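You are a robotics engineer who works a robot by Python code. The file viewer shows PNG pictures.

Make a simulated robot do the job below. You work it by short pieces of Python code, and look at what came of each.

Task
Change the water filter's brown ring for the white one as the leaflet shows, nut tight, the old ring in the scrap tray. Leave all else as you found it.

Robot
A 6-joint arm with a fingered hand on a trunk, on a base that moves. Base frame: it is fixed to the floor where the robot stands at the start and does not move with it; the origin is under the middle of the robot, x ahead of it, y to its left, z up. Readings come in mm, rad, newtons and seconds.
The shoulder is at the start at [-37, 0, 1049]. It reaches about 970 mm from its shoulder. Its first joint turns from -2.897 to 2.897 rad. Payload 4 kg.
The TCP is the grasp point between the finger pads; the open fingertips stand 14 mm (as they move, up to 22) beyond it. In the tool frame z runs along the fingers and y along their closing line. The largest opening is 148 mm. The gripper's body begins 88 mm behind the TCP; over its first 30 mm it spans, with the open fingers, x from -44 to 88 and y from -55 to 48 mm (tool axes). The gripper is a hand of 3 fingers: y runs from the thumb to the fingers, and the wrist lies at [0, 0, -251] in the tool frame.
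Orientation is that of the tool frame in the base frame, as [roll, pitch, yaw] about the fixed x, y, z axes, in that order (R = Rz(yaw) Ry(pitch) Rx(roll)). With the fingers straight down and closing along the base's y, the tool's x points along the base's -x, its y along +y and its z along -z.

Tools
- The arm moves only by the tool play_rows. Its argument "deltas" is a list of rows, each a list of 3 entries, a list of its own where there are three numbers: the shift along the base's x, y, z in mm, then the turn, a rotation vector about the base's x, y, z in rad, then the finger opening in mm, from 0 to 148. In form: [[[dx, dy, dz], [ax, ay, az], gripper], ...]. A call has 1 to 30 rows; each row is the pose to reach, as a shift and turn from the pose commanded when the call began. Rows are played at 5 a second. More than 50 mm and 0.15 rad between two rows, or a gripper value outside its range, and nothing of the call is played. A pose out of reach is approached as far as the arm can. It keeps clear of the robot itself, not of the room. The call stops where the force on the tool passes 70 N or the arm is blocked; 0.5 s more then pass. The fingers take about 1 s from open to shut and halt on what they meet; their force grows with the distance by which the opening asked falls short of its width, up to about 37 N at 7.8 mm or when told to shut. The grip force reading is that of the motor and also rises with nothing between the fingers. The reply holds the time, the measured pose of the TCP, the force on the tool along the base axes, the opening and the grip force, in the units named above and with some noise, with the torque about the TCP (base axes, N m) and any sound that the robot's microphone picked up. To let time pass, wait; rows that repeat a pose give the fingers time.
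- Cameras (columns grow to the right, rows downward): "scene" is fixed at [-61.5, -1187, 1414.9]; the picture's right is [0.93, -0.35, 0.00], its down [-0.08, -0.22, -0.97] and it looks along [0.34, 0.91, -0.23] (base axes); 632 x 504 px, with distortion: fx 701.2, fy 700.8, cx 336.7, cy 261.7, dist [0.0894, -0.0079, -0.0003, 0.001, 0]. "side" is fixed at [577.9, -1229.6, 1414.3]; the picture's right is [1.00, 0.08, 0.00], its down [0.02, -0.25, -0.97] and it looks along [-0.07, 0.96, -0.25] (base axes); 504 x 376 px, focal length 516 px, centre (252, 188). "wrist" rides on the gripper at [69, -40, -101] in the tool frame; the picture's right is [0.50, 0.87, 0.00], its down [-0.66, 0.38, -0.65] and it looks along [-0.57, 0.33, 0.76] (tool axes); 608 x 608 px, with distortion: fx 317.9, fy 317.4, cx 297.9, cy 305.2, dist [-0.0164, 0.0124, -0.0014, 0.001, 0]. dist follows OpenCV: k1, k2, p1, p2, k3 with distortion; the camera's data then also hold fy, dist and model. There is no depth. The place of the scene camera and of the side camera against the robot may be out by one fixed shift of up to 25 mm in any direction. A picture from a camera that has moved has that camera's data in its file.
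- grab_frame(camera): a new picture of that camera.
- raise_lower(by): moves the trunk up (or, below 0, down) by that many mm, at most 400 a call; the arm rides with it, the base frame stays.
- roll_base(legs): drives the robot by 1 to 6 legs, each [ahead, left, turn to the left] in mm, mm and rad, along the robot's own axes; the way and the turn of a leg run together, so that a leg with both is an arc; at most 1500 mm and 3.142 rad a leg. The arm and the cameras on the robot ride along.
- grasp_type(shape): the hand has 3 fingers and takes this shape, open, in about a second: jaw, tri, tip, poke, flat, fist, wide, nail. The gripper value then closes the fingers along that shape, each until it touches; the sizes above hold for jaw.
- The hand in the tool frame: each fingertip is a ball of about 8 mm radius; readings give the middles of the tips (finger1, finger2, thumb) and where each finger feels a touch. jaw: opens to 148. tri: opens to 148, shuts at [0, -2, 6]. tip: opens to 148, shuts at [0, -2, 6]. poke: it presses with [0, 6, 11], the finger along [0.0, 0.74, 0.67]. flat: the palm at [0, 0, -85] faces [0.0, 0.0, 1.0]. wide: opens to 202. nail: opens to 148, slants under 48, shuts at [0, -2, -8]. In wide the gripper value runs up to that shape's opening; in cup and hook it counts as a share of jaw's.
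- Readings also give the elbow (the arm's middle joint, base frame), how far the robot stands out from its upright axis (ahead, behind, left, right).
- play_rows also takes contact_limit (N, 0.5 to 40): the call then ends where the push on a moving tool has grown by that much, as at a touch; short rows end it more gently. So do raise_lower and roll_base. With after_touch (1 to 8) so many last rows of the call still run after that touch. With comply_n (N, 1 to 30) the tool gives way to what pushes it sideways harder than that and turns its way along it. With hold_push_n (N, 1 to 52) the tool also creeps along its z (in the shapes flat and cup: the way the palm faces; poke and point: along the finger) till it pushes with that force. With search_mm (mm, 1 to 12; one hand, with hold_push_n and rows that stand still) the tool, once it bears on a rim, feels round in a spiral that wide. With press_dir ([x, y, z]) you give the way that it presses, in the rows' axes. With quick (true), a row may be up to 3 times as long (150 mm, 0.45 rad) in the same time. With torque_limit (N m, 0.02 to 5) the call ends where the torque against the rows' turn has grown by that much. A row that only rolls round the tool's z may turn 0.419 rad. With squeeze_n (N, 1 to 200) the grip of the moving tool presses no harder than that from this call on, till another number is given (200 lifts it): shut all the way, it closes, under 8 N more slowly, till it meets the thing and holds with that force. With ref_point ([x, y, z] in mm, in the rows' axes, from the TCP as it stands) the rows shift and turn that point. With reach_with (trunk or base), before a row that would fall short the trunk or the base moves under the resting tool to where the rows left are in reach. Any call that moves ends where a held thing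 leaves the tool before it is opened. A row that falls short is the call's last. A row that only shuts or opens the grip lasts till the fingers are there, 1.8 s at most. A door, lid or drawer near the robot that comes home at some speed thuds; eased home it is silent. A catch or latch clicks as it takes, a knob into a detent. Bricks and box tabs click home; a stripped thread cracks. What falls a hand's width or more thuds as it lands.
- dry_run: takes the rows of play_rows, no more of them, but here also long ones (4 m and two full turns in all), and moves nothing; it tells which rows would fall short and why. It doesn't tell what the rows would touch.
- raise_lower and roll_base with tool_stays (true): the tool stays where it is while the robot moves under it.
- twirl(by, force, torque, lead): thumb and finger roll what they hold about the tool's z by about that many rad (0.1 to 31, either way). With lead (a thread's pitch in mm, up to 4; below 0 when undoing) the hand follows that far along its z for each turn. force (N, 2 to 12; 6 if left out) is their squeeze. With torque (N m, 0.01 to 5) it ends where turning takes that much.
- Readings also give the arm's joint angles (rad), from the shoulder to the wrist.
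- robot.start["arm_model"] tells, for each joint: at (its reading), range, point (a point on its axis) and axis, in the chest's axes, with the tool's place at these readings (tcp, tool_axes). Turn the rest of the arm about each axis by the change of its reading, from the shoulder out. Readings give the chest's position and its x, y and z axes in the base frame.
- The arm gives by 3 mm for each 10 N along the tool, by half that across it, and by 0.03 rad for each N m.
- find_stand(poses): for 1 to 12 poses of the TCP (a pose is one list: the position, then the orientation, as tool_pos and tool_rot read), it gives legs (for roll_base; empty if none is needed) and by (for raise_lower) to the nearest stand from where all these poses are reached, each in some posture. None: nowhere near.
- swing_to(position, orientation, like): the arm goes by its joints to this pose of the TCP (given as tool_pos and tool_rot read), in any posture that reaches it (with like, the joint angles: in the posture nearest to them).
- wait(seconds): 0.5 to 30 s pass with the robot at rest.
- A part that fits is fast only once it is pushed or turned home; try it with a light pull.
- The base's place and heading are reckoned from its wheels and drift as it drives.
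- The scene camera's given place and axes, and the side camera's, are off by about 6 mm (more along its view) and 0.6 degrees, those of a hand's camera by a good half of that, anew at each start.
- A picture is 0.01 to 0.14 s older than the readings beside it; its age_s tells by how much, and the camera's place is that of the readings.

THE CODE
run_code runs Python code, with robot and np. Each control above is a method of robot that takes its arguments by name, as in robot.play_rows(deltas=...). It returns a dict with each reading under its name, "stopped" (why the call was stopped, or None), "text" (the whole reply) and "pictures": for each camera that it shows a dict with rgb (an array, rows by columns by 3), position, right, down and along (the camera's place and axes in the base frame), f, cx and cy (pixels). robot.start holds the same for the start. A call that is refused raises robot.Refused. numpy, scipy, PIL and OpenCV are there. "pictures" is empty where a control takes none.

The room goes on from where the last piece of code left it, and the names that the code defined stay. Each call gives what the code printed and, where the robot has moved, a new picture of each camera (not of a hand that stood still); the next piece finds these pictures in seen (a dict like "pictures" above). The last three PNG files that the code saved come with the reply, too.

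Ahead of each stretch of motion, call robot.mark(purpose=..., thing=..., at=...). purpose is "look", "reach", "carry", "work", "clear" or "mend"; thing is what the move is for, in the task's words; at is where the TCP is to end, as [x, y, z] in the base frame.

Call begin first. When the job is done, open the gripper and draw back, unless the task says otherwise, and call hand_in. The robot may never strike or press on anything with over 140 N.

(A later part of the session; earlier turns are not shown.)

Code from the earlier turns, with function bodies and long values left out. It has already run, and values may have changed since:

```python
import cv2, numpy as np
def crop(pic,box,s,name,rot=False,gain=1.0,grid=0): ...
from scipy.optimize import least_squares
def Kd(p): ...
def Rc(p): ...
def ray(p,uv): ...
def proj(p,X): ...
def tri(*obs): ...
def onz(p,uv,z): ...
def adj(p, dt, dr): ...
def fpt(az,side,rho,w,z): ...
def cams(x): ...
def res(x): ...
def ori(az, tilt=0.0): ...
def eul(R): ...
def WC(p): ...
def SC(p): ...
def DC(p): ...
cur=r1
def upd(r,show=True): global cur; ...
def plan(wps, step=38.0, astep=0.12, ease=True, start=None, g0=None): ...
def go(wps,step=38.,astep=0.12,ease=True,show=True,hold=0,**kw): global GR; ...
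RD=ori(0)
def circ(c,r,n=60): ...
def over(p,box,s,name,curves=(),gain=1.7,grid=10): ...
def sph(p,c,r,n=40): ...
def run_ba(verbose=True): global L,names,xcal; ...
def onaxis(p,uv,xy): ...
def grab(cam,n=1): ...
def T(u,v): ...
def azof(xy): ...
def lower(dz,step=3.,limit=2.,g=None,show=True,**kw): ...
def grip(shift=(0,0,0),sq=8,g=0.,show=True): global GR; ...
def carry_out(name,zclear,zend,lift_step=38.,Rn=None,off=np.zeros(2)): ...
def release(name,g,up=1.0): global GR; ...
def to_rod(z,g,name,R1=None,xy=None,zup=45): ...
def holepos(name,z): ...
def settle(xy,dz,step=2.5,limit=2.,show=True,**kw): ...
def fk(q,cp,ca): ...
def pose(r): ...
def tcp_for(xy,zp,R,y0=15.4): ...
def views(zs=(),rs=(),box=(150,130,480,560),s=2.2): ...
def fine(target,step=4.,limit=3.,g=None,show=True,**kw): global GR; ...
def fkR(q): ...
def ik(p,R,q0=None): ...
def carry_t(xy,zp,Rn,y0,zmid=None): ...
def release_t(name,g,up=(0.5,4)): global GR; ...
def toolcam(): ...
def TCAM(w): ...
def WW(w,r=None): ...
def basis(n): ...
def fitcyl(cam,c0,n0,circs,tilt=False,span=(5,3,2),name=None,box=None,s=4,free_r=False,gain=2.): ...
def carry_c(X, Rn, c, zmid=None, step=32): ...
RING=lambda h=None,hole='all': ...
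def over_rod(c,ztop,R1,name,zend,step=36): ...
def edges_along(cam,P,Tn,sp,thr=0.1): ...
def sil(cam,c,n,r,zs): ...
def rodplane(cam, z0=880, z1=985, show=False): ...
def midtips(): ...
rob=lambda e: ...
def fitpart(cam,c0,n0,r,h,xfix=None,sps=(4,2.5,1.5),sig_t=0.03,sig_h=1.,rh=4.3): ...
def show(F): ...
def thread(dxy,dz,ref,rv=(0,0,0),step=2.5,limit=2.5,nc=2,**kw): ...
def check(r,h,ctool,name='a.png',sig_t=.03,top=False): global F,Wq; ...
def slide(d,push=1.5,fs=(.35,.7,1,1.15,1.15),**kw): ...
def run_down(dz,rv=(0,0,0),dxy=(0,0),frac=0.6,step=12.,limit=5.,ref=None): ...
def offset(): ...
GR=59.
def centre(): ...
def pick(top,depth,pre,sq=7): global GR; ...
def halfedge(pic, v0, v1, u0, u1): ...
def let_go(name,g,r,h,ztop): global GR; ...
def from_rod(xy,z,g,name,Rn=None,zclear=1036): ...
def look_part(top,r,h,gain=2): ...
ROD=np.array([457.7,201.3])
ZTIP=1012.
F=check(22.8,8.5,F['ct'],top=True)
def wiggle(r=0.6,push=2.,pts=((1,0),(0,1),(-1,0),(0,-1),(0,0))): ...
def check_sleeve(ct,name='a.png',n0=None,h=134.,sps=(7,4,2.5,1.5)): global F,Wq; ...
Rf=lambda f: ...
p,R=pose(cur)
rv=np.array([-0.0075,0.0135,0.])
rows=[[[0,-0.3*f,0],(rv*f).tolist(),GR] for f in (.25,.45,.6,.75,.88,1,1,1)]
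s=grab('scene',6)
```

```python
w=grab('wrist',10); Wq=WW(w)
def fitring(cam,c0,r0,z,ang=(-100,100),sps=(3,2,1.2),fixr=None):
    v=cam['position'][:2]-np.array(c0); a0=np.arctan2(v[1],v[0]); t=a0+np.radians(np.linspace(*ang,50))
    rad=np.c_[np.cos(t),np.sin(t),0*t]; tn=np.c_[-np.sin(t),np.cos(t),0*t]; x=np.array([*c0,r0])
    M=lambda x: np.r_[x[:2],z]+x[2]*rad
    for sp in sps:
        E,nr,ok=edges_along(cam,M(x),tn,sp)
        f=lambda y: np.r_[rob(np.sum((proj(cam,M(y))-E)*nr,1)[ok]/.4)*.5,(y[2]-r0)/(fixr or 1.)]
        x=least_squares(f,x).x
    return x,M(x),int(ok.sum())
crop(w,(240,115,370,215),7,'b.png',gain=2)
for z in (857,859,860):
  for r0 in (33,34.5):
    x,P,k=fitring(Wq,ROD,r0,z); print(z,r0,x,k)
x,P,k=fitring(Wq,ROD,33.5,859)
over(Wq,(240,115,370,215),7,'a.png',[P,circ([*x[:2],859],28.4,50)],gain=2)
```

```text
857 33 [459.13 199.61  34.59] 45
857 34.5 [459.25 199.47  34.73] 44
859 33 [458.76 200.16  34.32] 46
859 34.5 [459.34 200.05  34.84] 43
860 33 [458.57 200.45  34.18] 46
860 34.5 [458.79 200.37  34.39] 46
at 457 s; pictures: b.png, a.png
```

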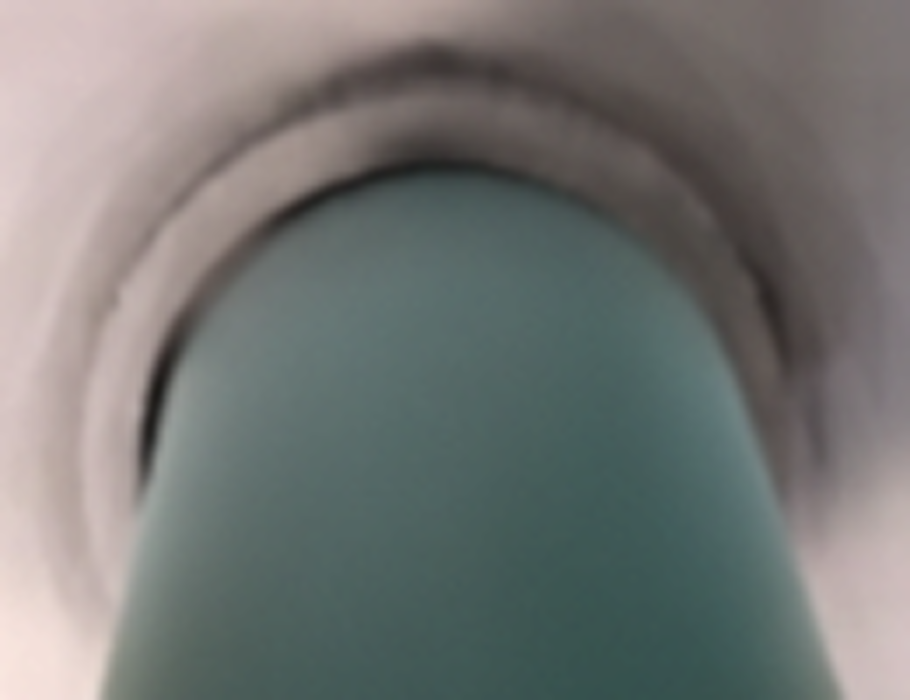

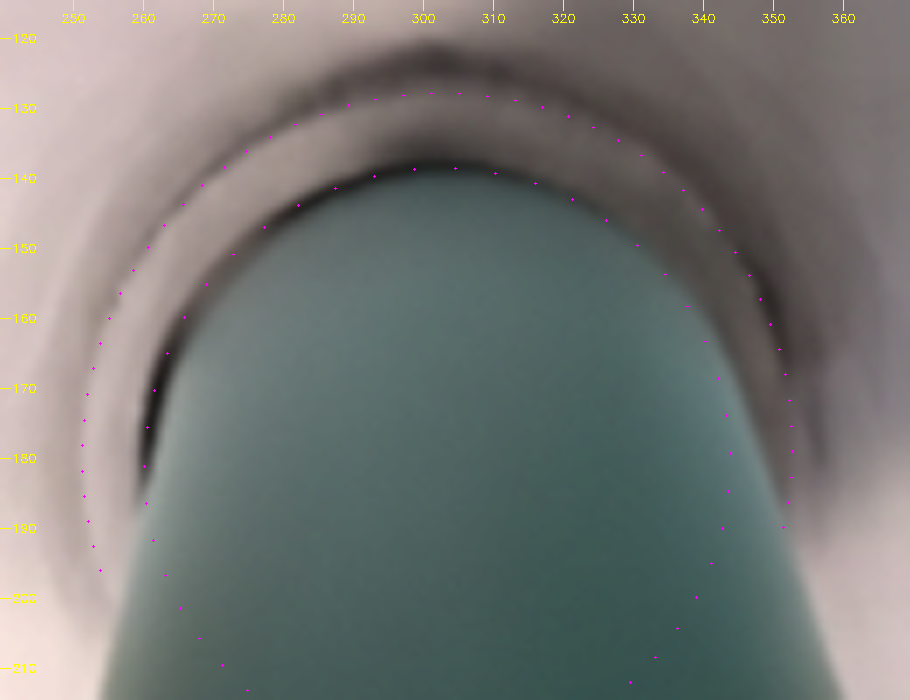

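```python
s=grab('scene',12); d=grab('side',12)
s0=robot.start['pictures']['scene']; d0=robot.start['pictures']['side']
def teal_c(p,rows,c0,c1):
    im=p['rgb'].astype(float); out=[]
    for v in rows:
        t=(im[v:v+4,c0:c1,1]-im[v:v+4,c0:c1,0]).mean(0)/ (im[v:v+4,c0:c1].mean()) 
        lum=im[v:v+4,c0:c1,0].mean(0); g=np.gradient(lum); n=len(g)
        i=np.argmin(g[:n//2]); j=n//2+np.argmax(g[n//2:])
        sub=lambda i:(np.arange(i-2,i+3)*abs(g[i-2:i+3])**2).sum()/(abs(g[i-2:i+3])**2).sum()
        out.append((v,round(c0+sub(i),2),round(c0+sub(j),2),round(c0+(sub(i)+sub(j))/2,2)))
    return out
print(teal_c(s0,(310,322,329,332),321,358)); print(teal_c(s,(310,322,329,332),321,358))
print(teal_c(d0,(225,235,239),241,273)); print(teal_c(d,(225,235,239),241,273))
crop(s0,(318,320,362,350),16,'a.png',gain=2); crop(s,(318,320,362,350),16,'b.png',gain=2)
```

```text
[(310, np.float64(326.55), np.float64(355.38), np.float64(340.96)), (322, np.float64(326.62), np.float64(350.95), np.float64(338.78)), (329, np.float64(326.43), np.float64(350.81), np.float64(338.62)), (332, np.float64(326.44), np.float64(351.21), np.float64(338.83))]
[(310, np.float64(327.36), np.float64(355.0), np.float64(341.18)), (322, np.float64(327.41), np.float64(350.7), np.float64(339.05)), (329, np.float64(326.87), np.float64(350.85), np.float64(338.86)), (332, np.float64(326.62), np.float64(351.71), np.float64(339.16))]
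[(225, np.float64(246.94), np.float64(265.04), np.float64(255.99)), (235, np.float64(247.09), np.float64(265.08), np.float64(256.09)), (239, np.float64(246.47), np.float64(265.43), np.float64(255.95))]
[(225, np.float64(247.95), np.float64(266.01), np.float64(256.98)), (235, np.float64(247.16), np.float64(265.24), np.float64(256.2)), (239, np.float64(246.85), np.float64(265.93), np.float64(256.39))]
at 457 s; pictures: a.png, b.png
```

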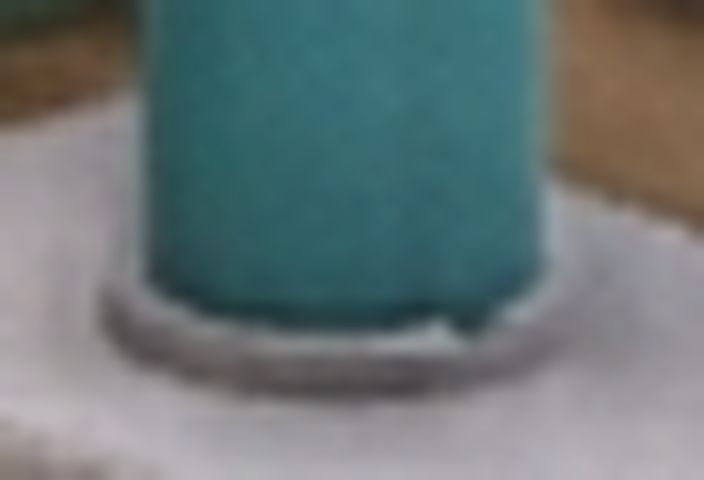

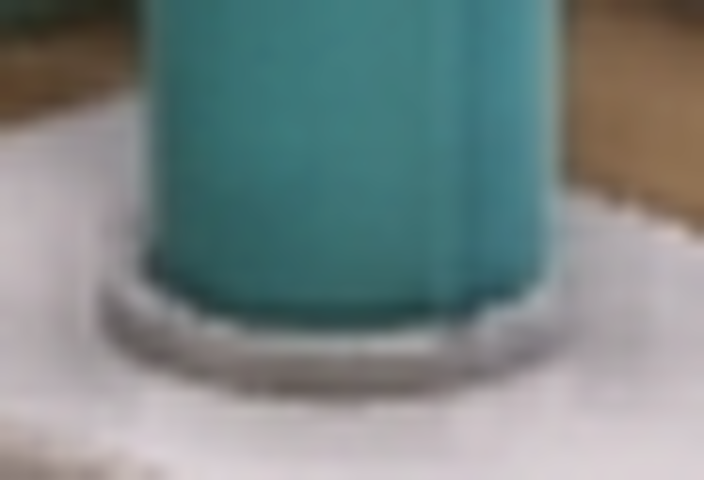

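```python
rows=[[[-0.5,0.0,1.0],[0,0,0],GR],[[-1.1,0.1,0.9],[0,0,0],GR]]+[[[-1.1,0.1,-z],[0,0,0],GR] for z in (0.3,1.8,3.5,5.5,7.2,8.5)]
upd(robot.play_rows(deltas=rows,contact_limit=3.5))
check_sleeve(F['ct'])
w=grab('wrist',6); crop(w,(240,115,370,215),7,'b.png',gain=2)
```

```text
time_s: 459.9
tool_pos: [455.2, 203.1, 976.5]
tool_rot: [3.136, 0.001, 1.572]
ft_force: [0.4, 0.1, 0.9]
moment: [0.01, -0.02, -0.01]
opening: 52.0
gripper_force: 12.1
shape: tip
fingertips: [[28.7, 16.4, 5.0], [-31.2, 17.8, 4.7], [0.2, -30.6, 5.1]]
touch: [[23.6, 14.0, 5.6], [-26.1, 15.3, 5.9], [-0.7, -26.1, 4.9]]
joint angles: [0.48, 0.454, 0.0, 1.374, 0.089, 1.15, -0.103]
joints allow a turn about the tool's z of: [2.967, -2.793]
stopped in row 8: the force on the tool changed by as much as was asked; the commanded pose now lies on the row's line, as far along as the tool got
{'top': array([456.7 , 201.53, 985.81]), 'n': array([-0.2,  0.3, 57.3]), 'bot': array([457.25, 200.93, 851.84]), 'r': np.float64(27.512), 'h': np.float64(133.974), 'rh': np.float64(23.965), 'k': np.int64(110)}
ct [-1.49  1.47 -9.57] nt [ 0.  0. -1.]
at 460 s; pictures: scene, wrist, side, a.png, b.png
```

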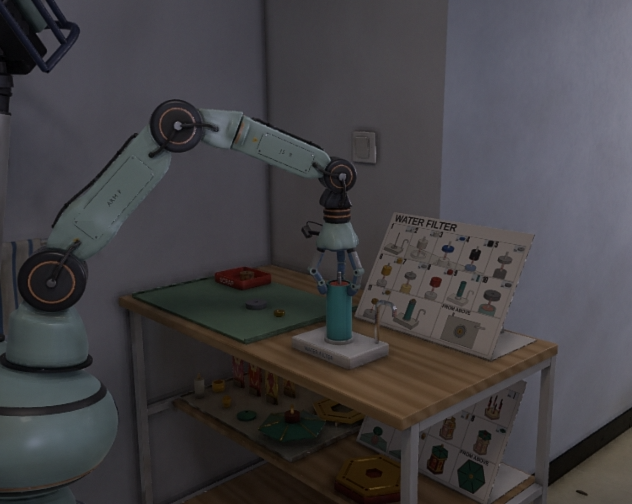

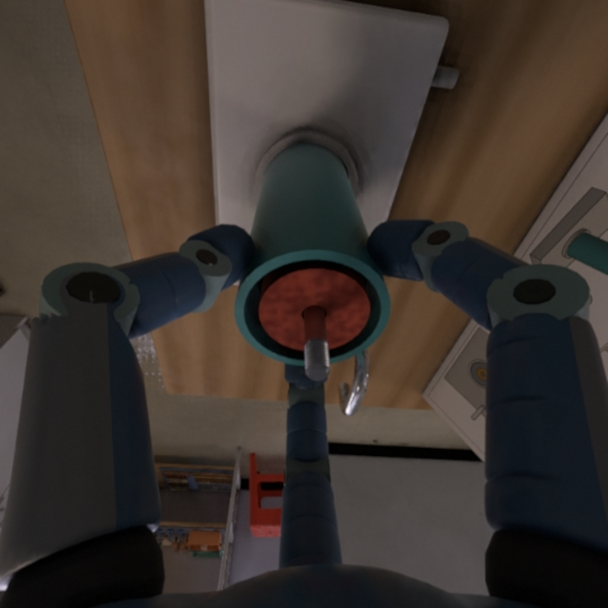

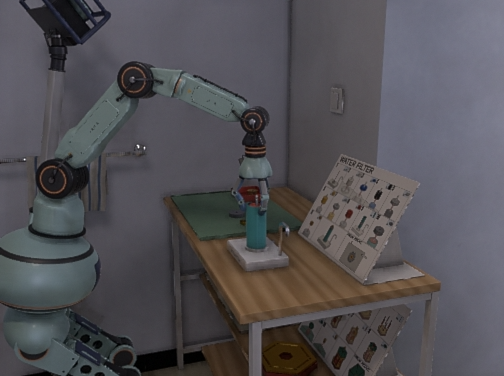

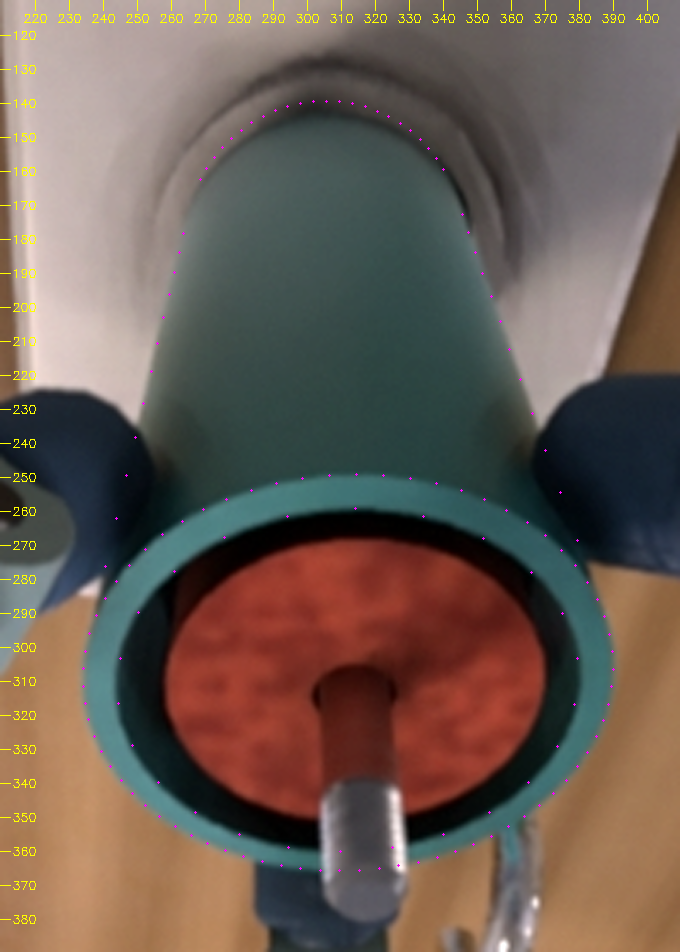

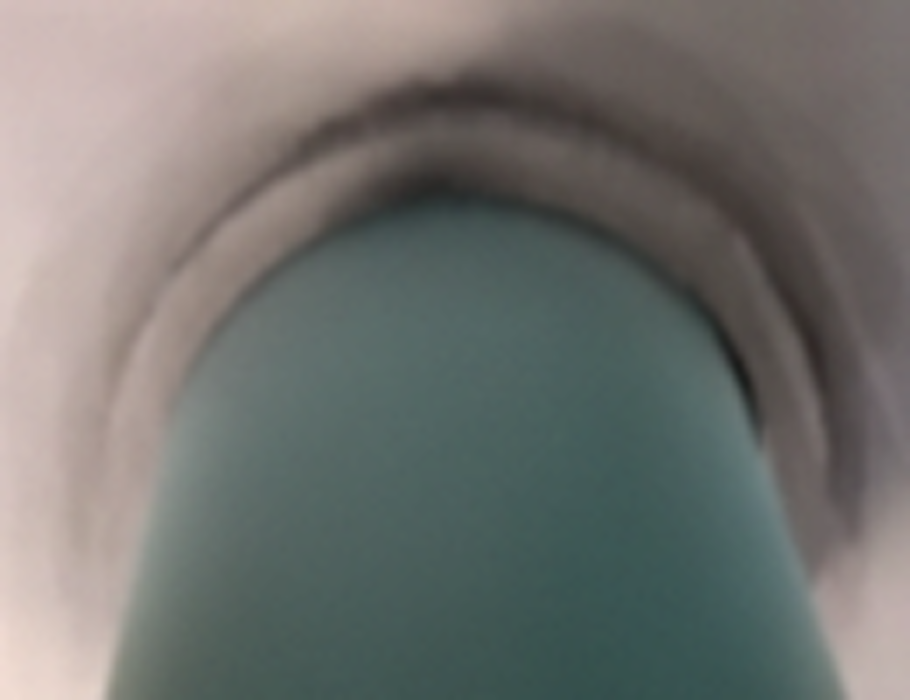

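```python
p,R=pose(cur); robot.mark(purpose="clear",thing="sleeve",at=[*p[:2].tolist(),1035])
o=cur['opening']; upd(robot.play_rows(deltas=[[[0.6,0,0.3],[0,0,0],o+8],[[1.2,0,2],[0,0,0],76.]]),False); GR=76.
w=grab('wrist',3); Wq=WW(w); Fs=fitpart(Wq,np.r_[ROD,986.],[0,0,1.],27.45,126,sps=(5,2.5,1.5),sig_t=.003,sig_h=2,rh=24.); show(Fs)
over(Wq,(210,110,410,390),3.4,'b.png',[Fs['pts']],gain=1.8)
from_rod((358.6,576.6),862,76,"cap")
w=grab('wrist',3); Fk=fitpart(WW(w),np.array([358.6,576.6,845.]),[0,0,1.],27.4,14,sps=(10,7,4,2.5,1.5),sig_t=.003,sig_h=2); show(Fk)
over(WW(w),(200,160,420,370),4,'a.png',[Fk['pts']],gain=2)
```

```text
{'top': array([457.07, 200.95, 986.53]), 'n': array([-0.1,  0. , 57.3]), 'bot': array([457.21, 200.93, 860.98]), 'r': np.float64(27.482), 'h': np.float64(125.55), 'rh': np.float64(23.915), 'k': np.int64(120)}
time_s: 464.6
tool_pos: [359.1, 580.2, 861.4]
tool_rot: [-3.141, 0.002, 2.187]
ft_force: [0.3, -0.7, 0.2]
moment: [-0.01, 0.01, 0.0]
opening: 75.5
gripper_force: 0.0
shape: tip
fingertips: [[38.6, 22.6, 5.5], [-38.9, 23.8, 6.2], [-0.1, -45.4, 4.7]]
joint angles: [-0.232, 0.623, 0.0, 1.393, -0.051, 0.953, 0.047]
joints allow a turn about the tool's z of: [2.967, -2.967]
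{'top': array([357.38, 576.92, 846.32]), 'n': array([ 0. ,  0. , 57.3]), 'bot': array([357.38, 576.92, 833.96]), 'r': np.float64(27.411), 'h': np.float64(12.358), 'rh': np.float64(4.163), 'k': np.int64(136)}
at 465 s; pictures: scene, wrist, side, b.png, a.png
```

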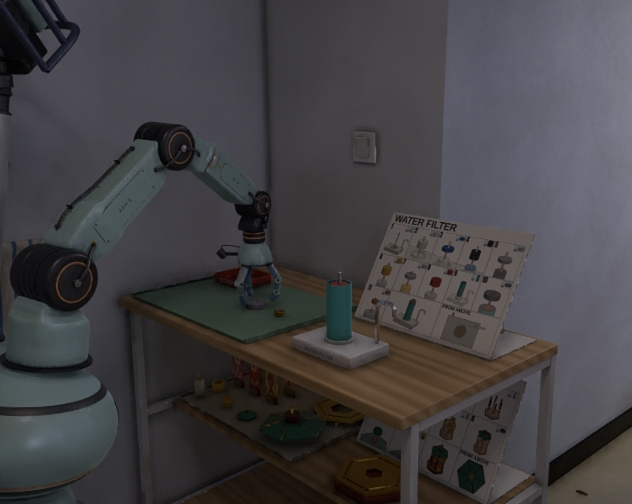

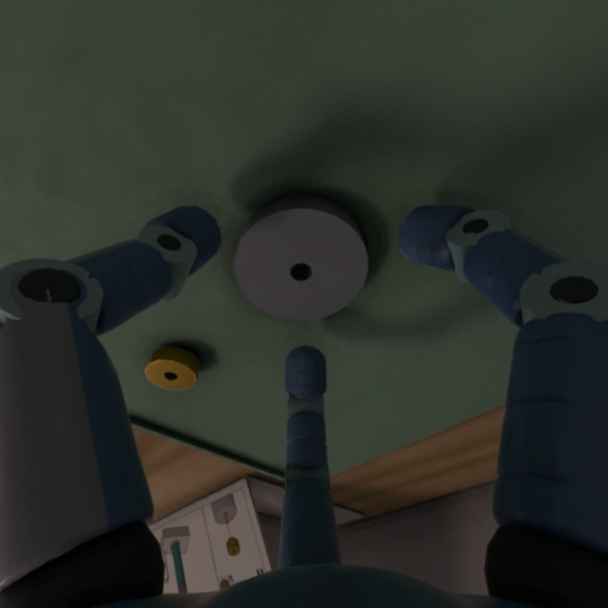

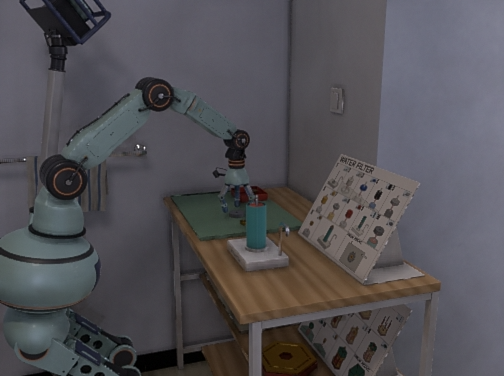

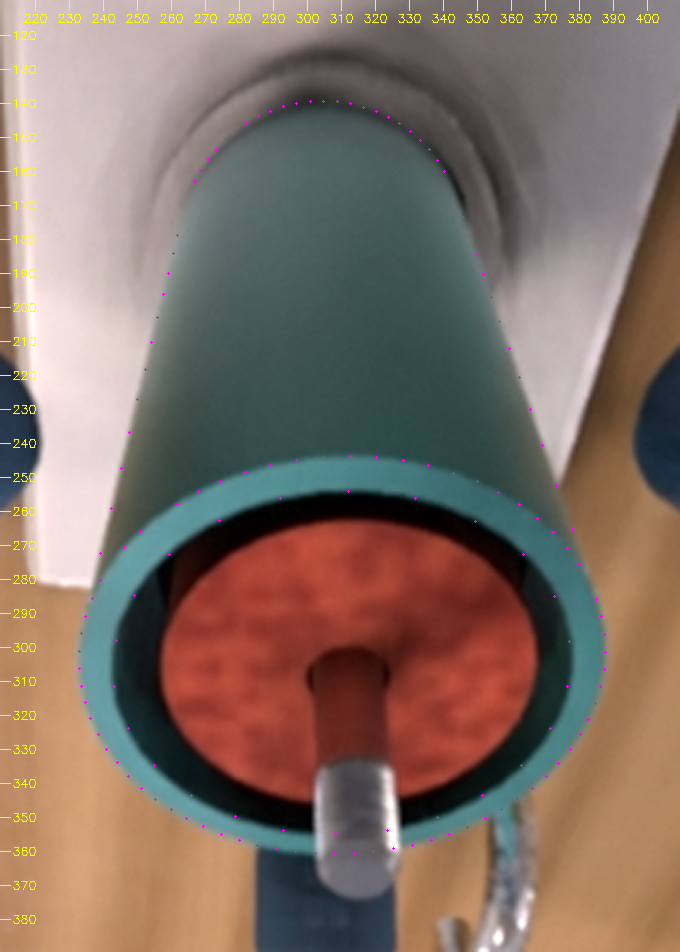

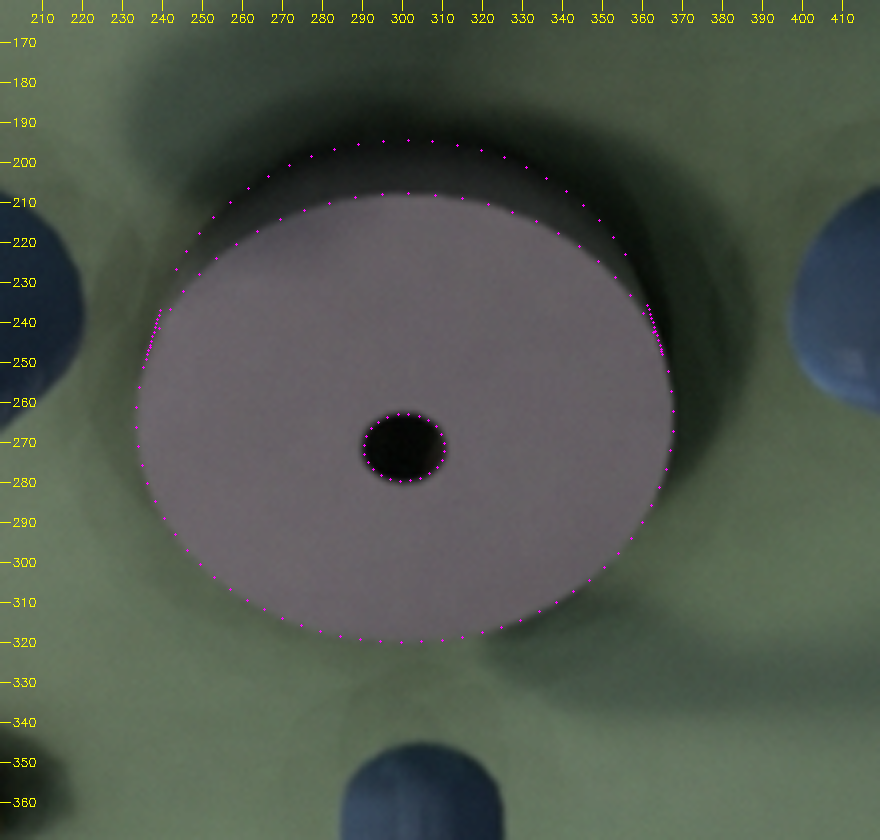

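```python
pick(Fk['top']+[0.4,2.5,0],6.4,68,sq=8)
check(27.4,13,np.array([0,-0.5,-0.5]),top=True);
```

```text
time_s: 466.7
tool_pos: [360.1, 578.8, 846.6]
tool_rot: [3.141, 0.002, 2.187]
ft_force: [1.0, 0.4, -0.3]
moment: [-0.02, -0.03, -0.01]
opening: 50.4
gripper_force: 8.4
shape: tip
fingertips: [[27.3, 15.7, 5.8], [-30.3, 17.5, 5.7], [0.3, -32.9, 6.1]]
touch: [[22.6, 14.3, 6.4], [-26.3, 13.8, 6.0], [-1.1, -27.8, 6.2]]
joint angles: [-0.227, 0.641, 0.0, 1.407, -0.051, 0.92, 0.045]
joints allow a turn about the tool's z of: [2.967, -2.967]
{'top': array([359.55, 576.75, 844.89]), 'n': array([-0. , -0.1, 57.3]), 'bot': array([359.56, 576.77, 831.89]), 'r': np.float64(27.708), 'h': np.float64(12.996), 'rh': np.float64(4.235), 'k': np.int64(109)}
at 467 s; pictures: scene, wrist, side, a.png
```

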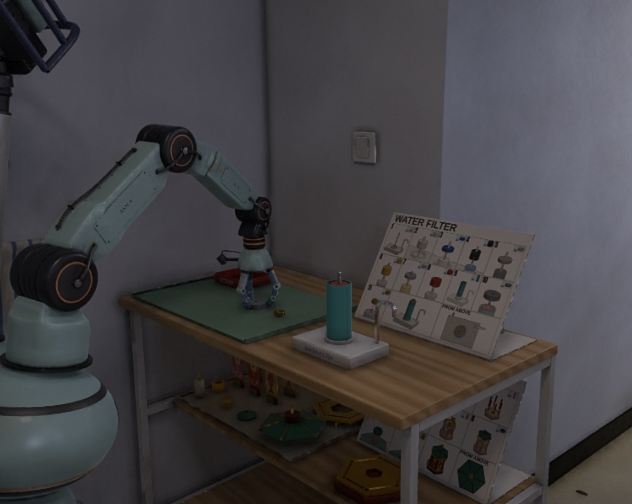

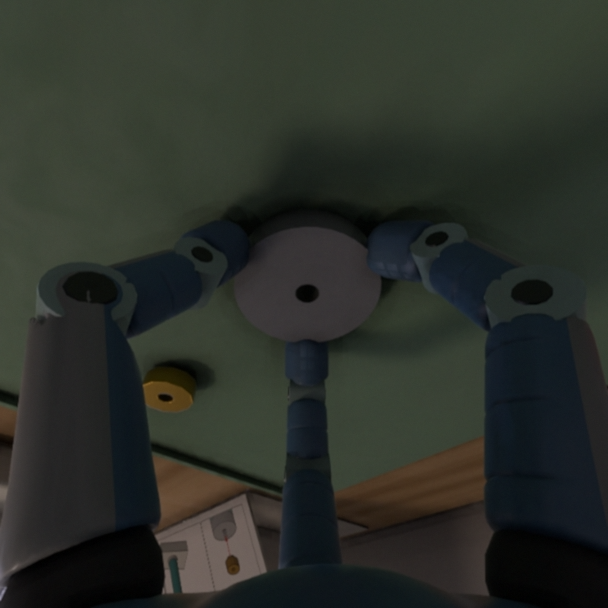

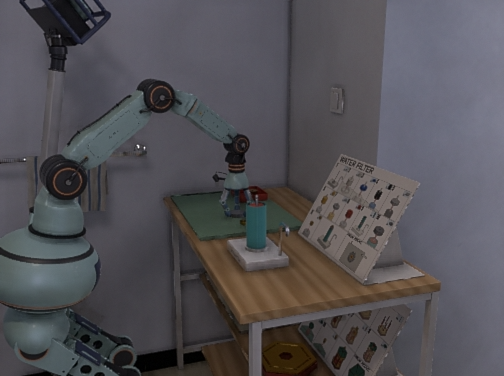

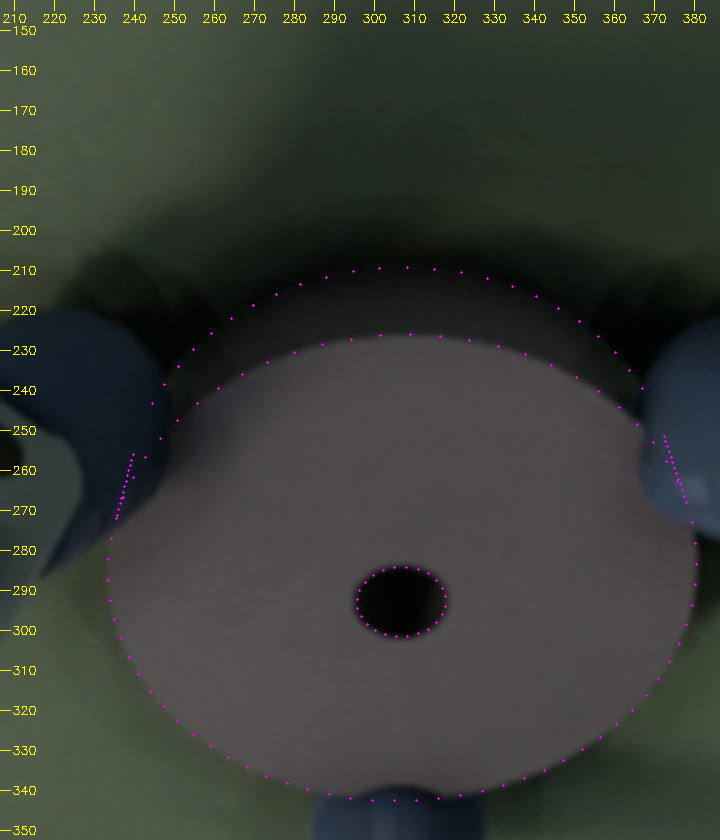

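```python
over_rod(F['ct'],ZTIP+14+6,RD,"cap",1001)
check(27.6,13,F['ct'],top=True); print(offset())
s=grab('scene',6); crop(s,(315,240,365,300),12,'c.png',gain=2)
d=grab('side',6); crop(d,(238,175,278,225),15,'b.png',gain=2)
```

```text
time_s: 470.0
tool_pos: [457.2, 201.7, 1036.3]
tool_rot: [-3.139, 0.001, 1.574]
ft_force: [0.3, -0.3, -1.2]
moment: [0.0, -0.01, 0.03]
opening: 50.6
gripper_force: 7.9
shape: tip
fingertips: [[27.5, 16.1, 4.7], [-29.5, 16.7, 6.9], [0.3, -32.9, 6.1]]
touch: [[23.1, 13.7, 5.5], [-25.9, 13.0, 6.1], [-1.1, -28.0, 6.5]]
joint angles: [0.494, 0.424, 0.0, 1.248, 0.087, 1.314, -0.105]
joints allow a turn about the tool's z of: [2.967, -2.793]
{'top': array([ 455.96,  200.4 , 1035.45]), 'n': array([-0.3, -0.4, 57.3]), 'bot': array([ 456.02,  200.5 , 1022.27]), 'r': np.float64(27.574), 'h': np.float64(13.182), 'rh': np.float64(4.169), 'k': np.int64(111)}
rod seen [0.02 0.   3.99] 14 part off: sideways -1.86 along -0.27 gap 10.3
[1.7  0.81]
at 470 s; pictures: scene, wrist, side, a.png, c.png, b.png
```

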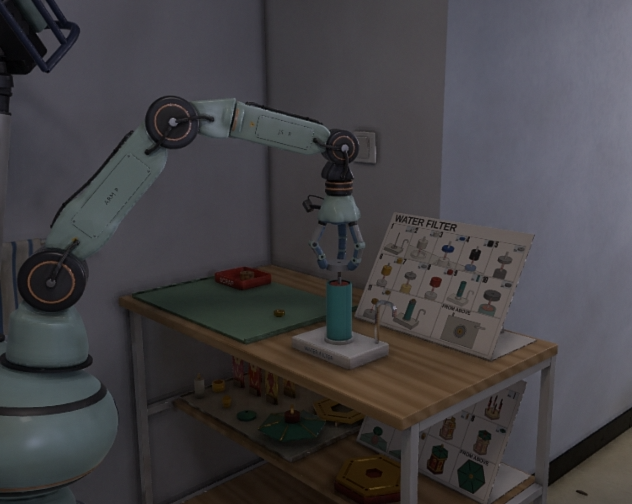

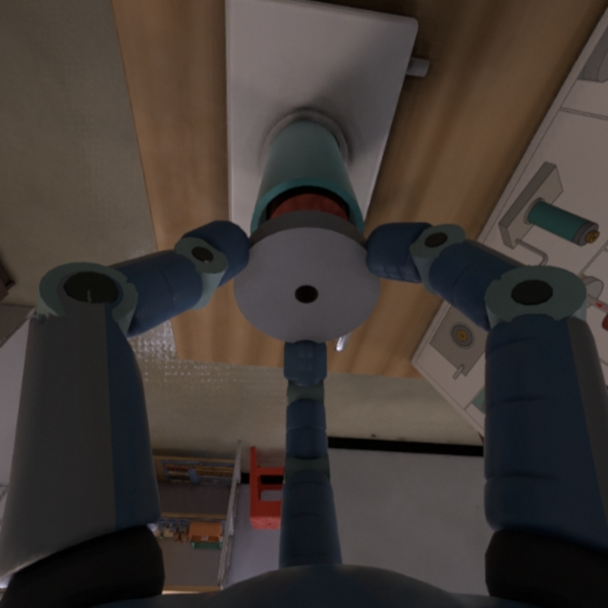

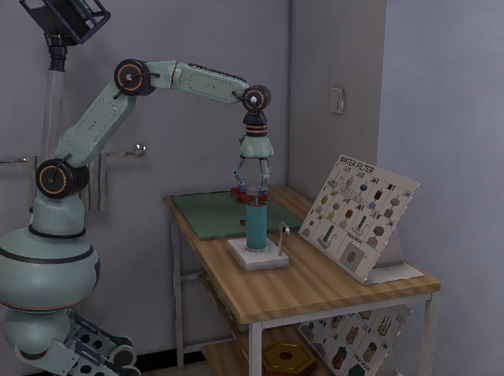

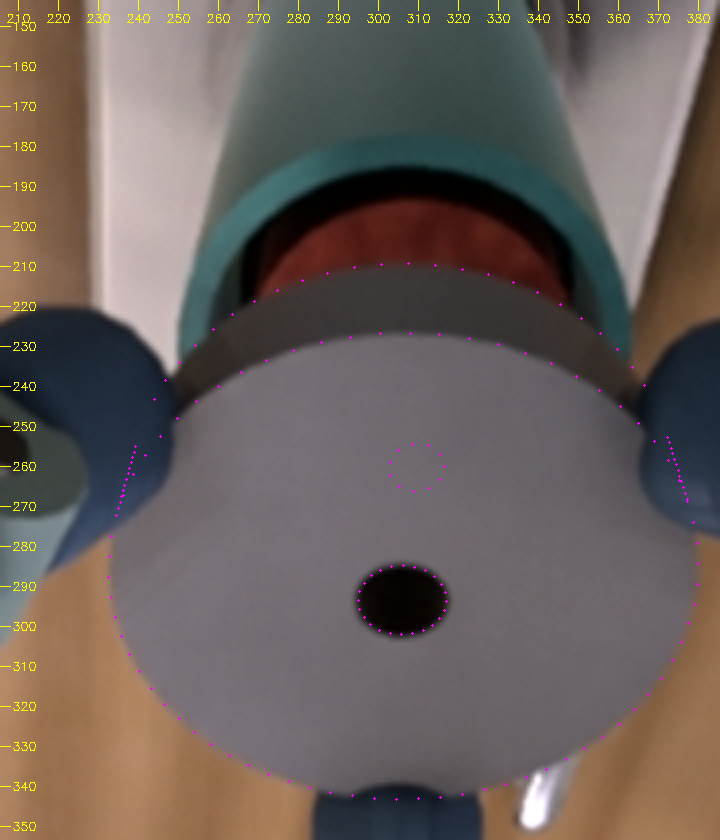

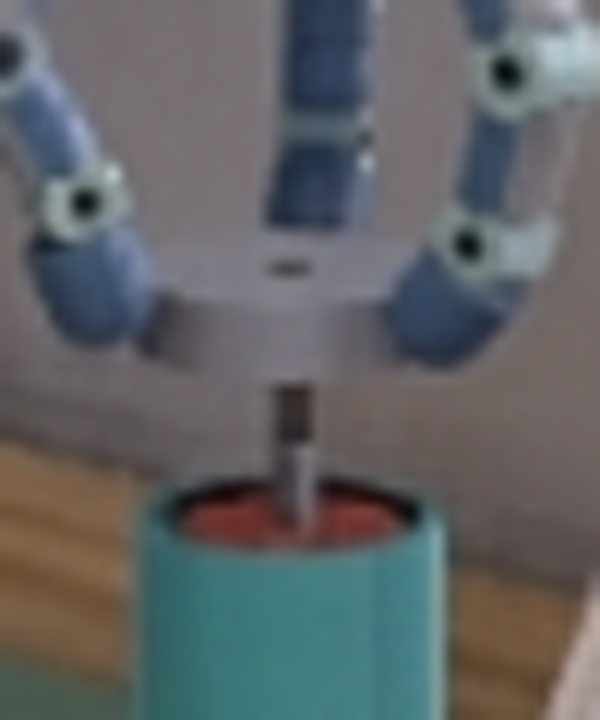

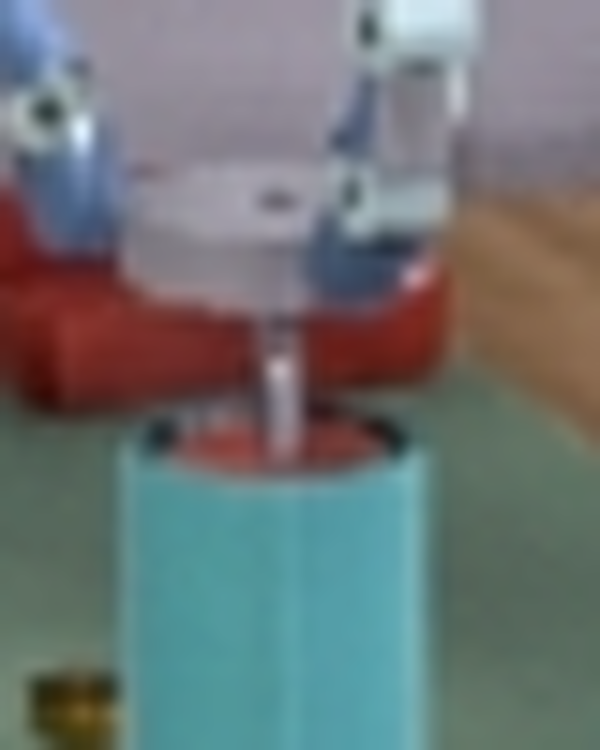

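```python
thread((1.5,0.6),18.5,F['bot'],rv=(0,0,0))
check(27.6,13,F['ct'],top=True); print(F['bot'][:2]-ROD)
s=grab('scene',6); crop(s,(315,240,365,300),12,'c.png',gain=2)
```

```text
time_s: 472.0
tool_pos: [458.2, 202.9, 1015.0]
tool_rot: [-3.141, 0.002, 1.574]
ft_force: [-0.3, -0.4, 0.4]
moment: [0.02, -0.02, -0.02]
opening: 51.1
gripper_force: 7.9
shape: tip
fingertips: [[27.5, 16.1, 4.7], [-29.5, 16.7, 6.9], [0.3, -32.9, 6.1]]
touch: [[22.9, 13.2, 4.9], [-26.1, 13.0, 6.2], [-1.2, -28.4, 6.1]]
joint angles: [0.489, 0.438, 0.0, 1.288, 0.087, 1.26, -0.105]
joints allow a turn about the tool's z of: [2.967, -2.793]
{'top': array([ 456.74,  201.28, 1013.79]), 'n': array([-0.4, -0.5, 57.3]), 'bot': array([ 456.84,  201.39, 1000.55]), 'r': np.float64(27.58), 'h': np.float64(13.242), 'rh': np.float64(4.161), 'k': np.int64(93)}
[-0.86  0.09]
at 472 s; pictures: scene, wrist, side, a.png, c.png
```

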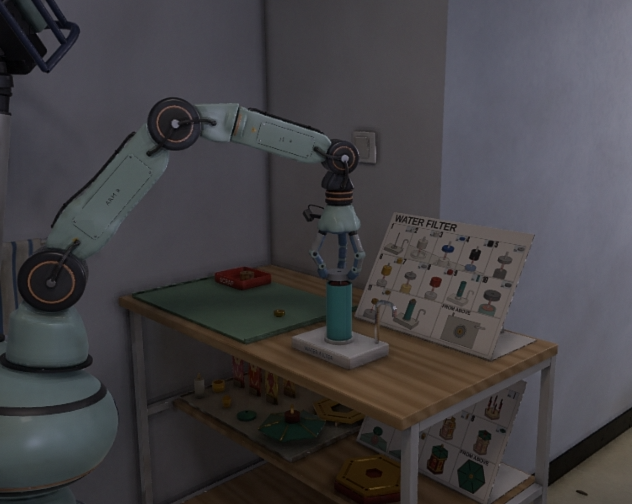

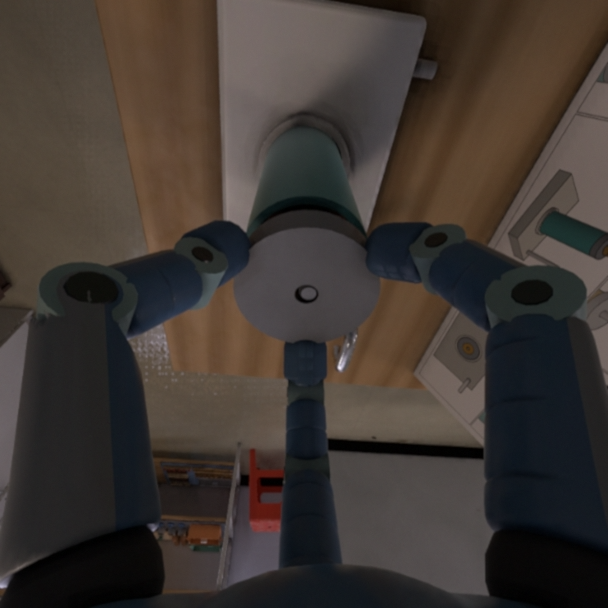

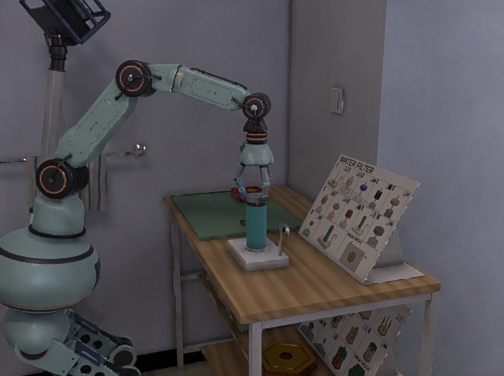

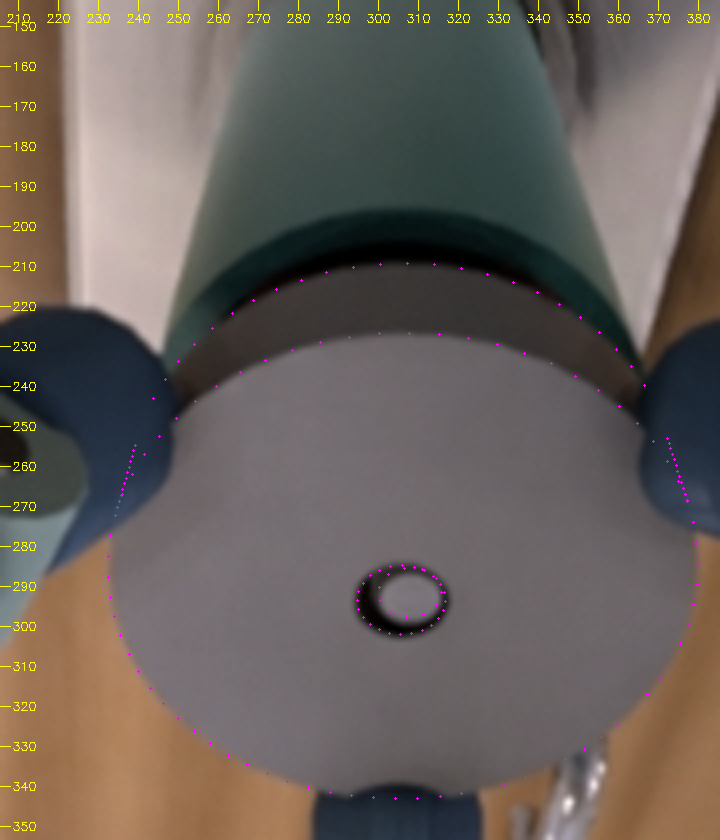

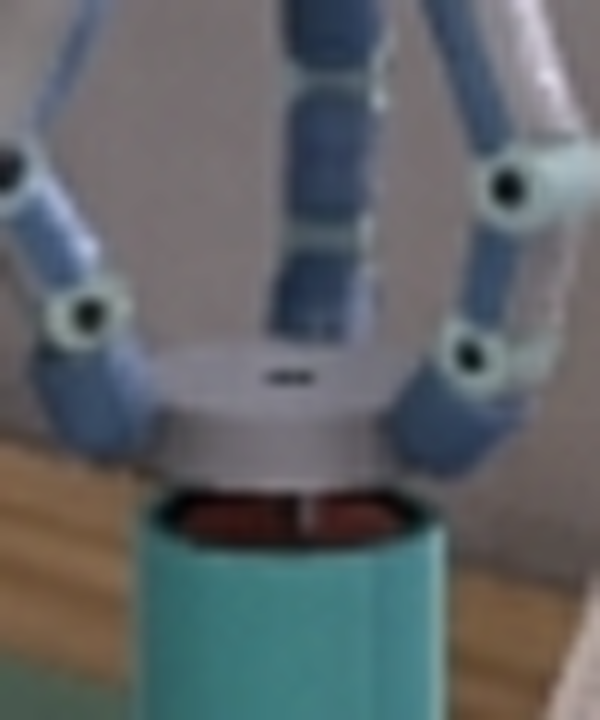

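```python
run_down(14.5,dxy=(0.7,0.15),frac=0.15,ref=pose(cur)[0],step=2.5,limit=3.5)
check(27.6,13,F['ct'],top=True)
s=grab('scene',6); crop(s,(315,250,365,310),12,'c.png',gain=2)
```

```text
time_s: 473.5
tool_pos: [458.5, 203.0, 1001.7]
tool_rot: [-3.141, 0.002, 1.574]
ft_force: [1.5, -0.4, 1.0]
moment: [-0.01, 0.02, 0.05]
opening: 51.1
gripper_force: 8.1
shape: tip
fingertips: [[27.5, 16.1, 4.7], [-29.5, 16.7, 6.9], [0.3, -32.9, 6.1]]
touch: [[22.5, 13.1, 4.8], [-26.4, 13.0, 5.7], [-1.3, -27.5, 5.5]]
joint angles: [0.485, 0.447, 0.0, 1.309, 0.087, 1.229, -0.105]
joints allow a turn about the tool's z of: [2.967, -2.793]
{'top': array([ 457.34,  201.94, 1000.9 ]), 'n': array([-0.2, -0.1, 57.3]), 'bot': array([457.37, 201.96, 987.77]), 'r': np.float64(27.582), 'h': np.float64(13.134), 'rh': np.float64(4.4), 'k': np.int64(79)}
at 474 s; pictures: scene, wrist, side, a.png, c.png
```

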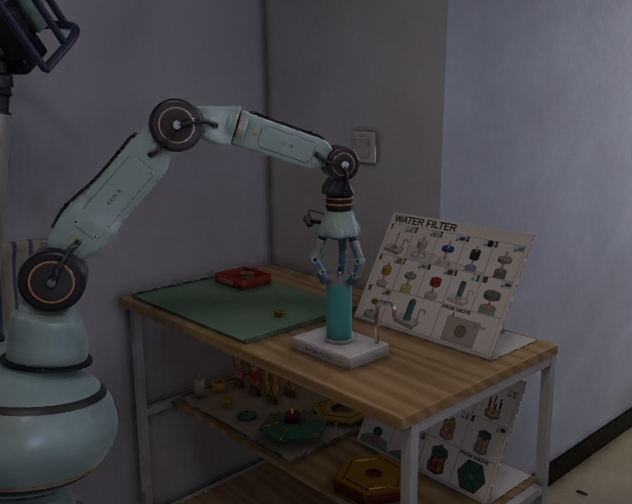

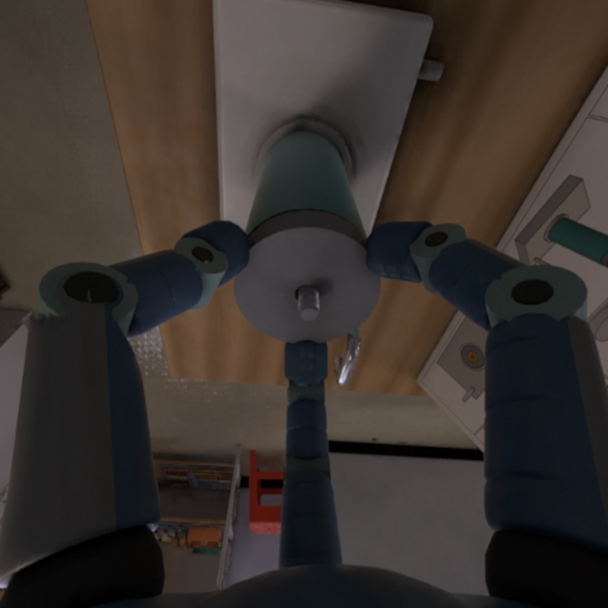

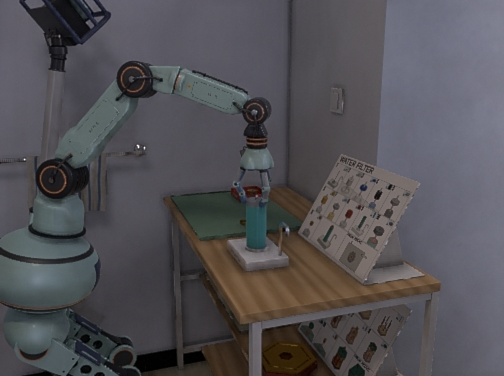

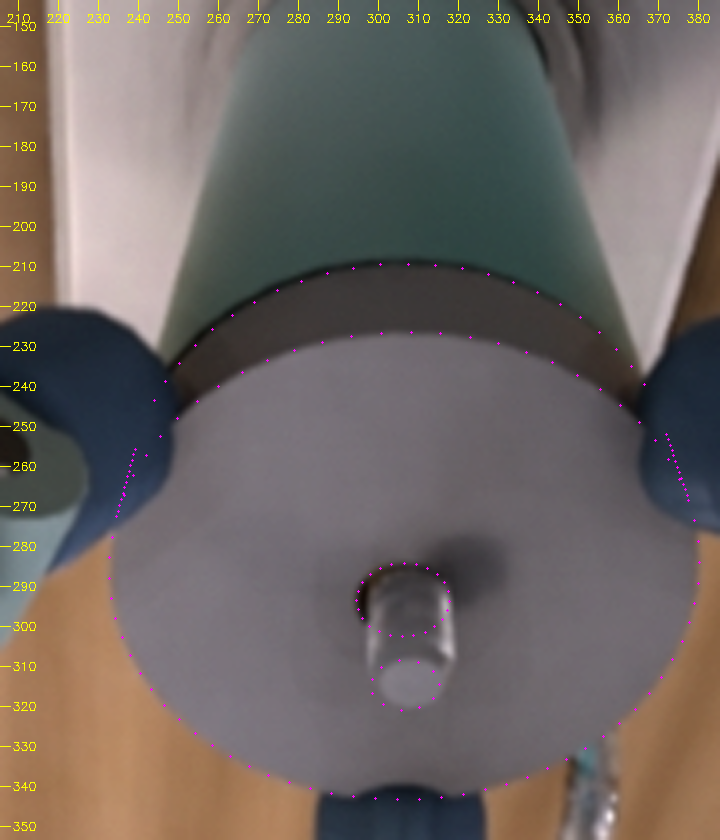

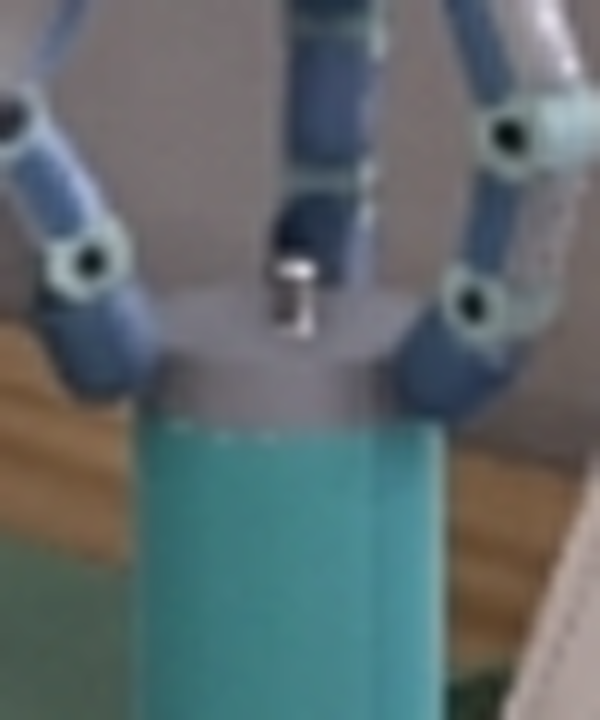

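```python
let_go("cap",72,27.6,13,1001)
wc=grab('wrist',6); WCAP=WW(wc); crop(wc,(280,265,335,325),14,'c.png',gain=1.6)
from_rod((395.5,478),861,48,"nut")
w=grab('wrist',4); Wq=WW(w)
Fk=fitpart(Wq,np.array([395.5,478,845.]),[0,0,1.],14,10,sps=(10,7,4,2.5,1.5),sig_t=.003,sig_h=2,rh=3.5); show(Fk)
over(Wq,(250,210,370,330),7,'a.png',[Fk['pts']],gain=2)
```

```text
{'top': array([ 457.19,  201.75, 1001.03]), 'n': array([ 0. , -0. , 57.3]), 'bot': array([457.18, 201.75, 988.01]), 'r': np.float64(27.556), 'h': np.float64(13.022), 'rh': np.float64(4.399), 'k': np.int64(103)}
time_s: 477.9
tool_pos: [395.9, 475.2, 859.3]
tool_rot: [-3.138, -0.001, 2.019]
ft_force: [-0.3, -0.5, 0.3]
moment: [-0.02, 0.02, -0.02]
opening: 46.8
gripper_force: 0.1
shape: tip
fingertips: [[27.4, 15.6, 5.9], [-28.5, 16.4, 6.4], [0.3, -31.8, 6.5]]
joint angles: [-0.04, 0.572, 0.0, 1.492, -0.009, 0.901, 0.002]
joints allow a turn about the tool's z of: [2.967, -2.967]
{'top': array([394.28, 475.81, 845.07]), 'n': array([ 0. , -0. , 57.3]), 'bot': array([394.27, 475.82, 835.58]), 'r': np.float64(13.988), 'h': np.float64(9.492), 'rh': np.float64(3.855), 'k': np.int64(102)}
at 478 s; pictures: scene, wrist, side, b.png, c.png, a.png
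```

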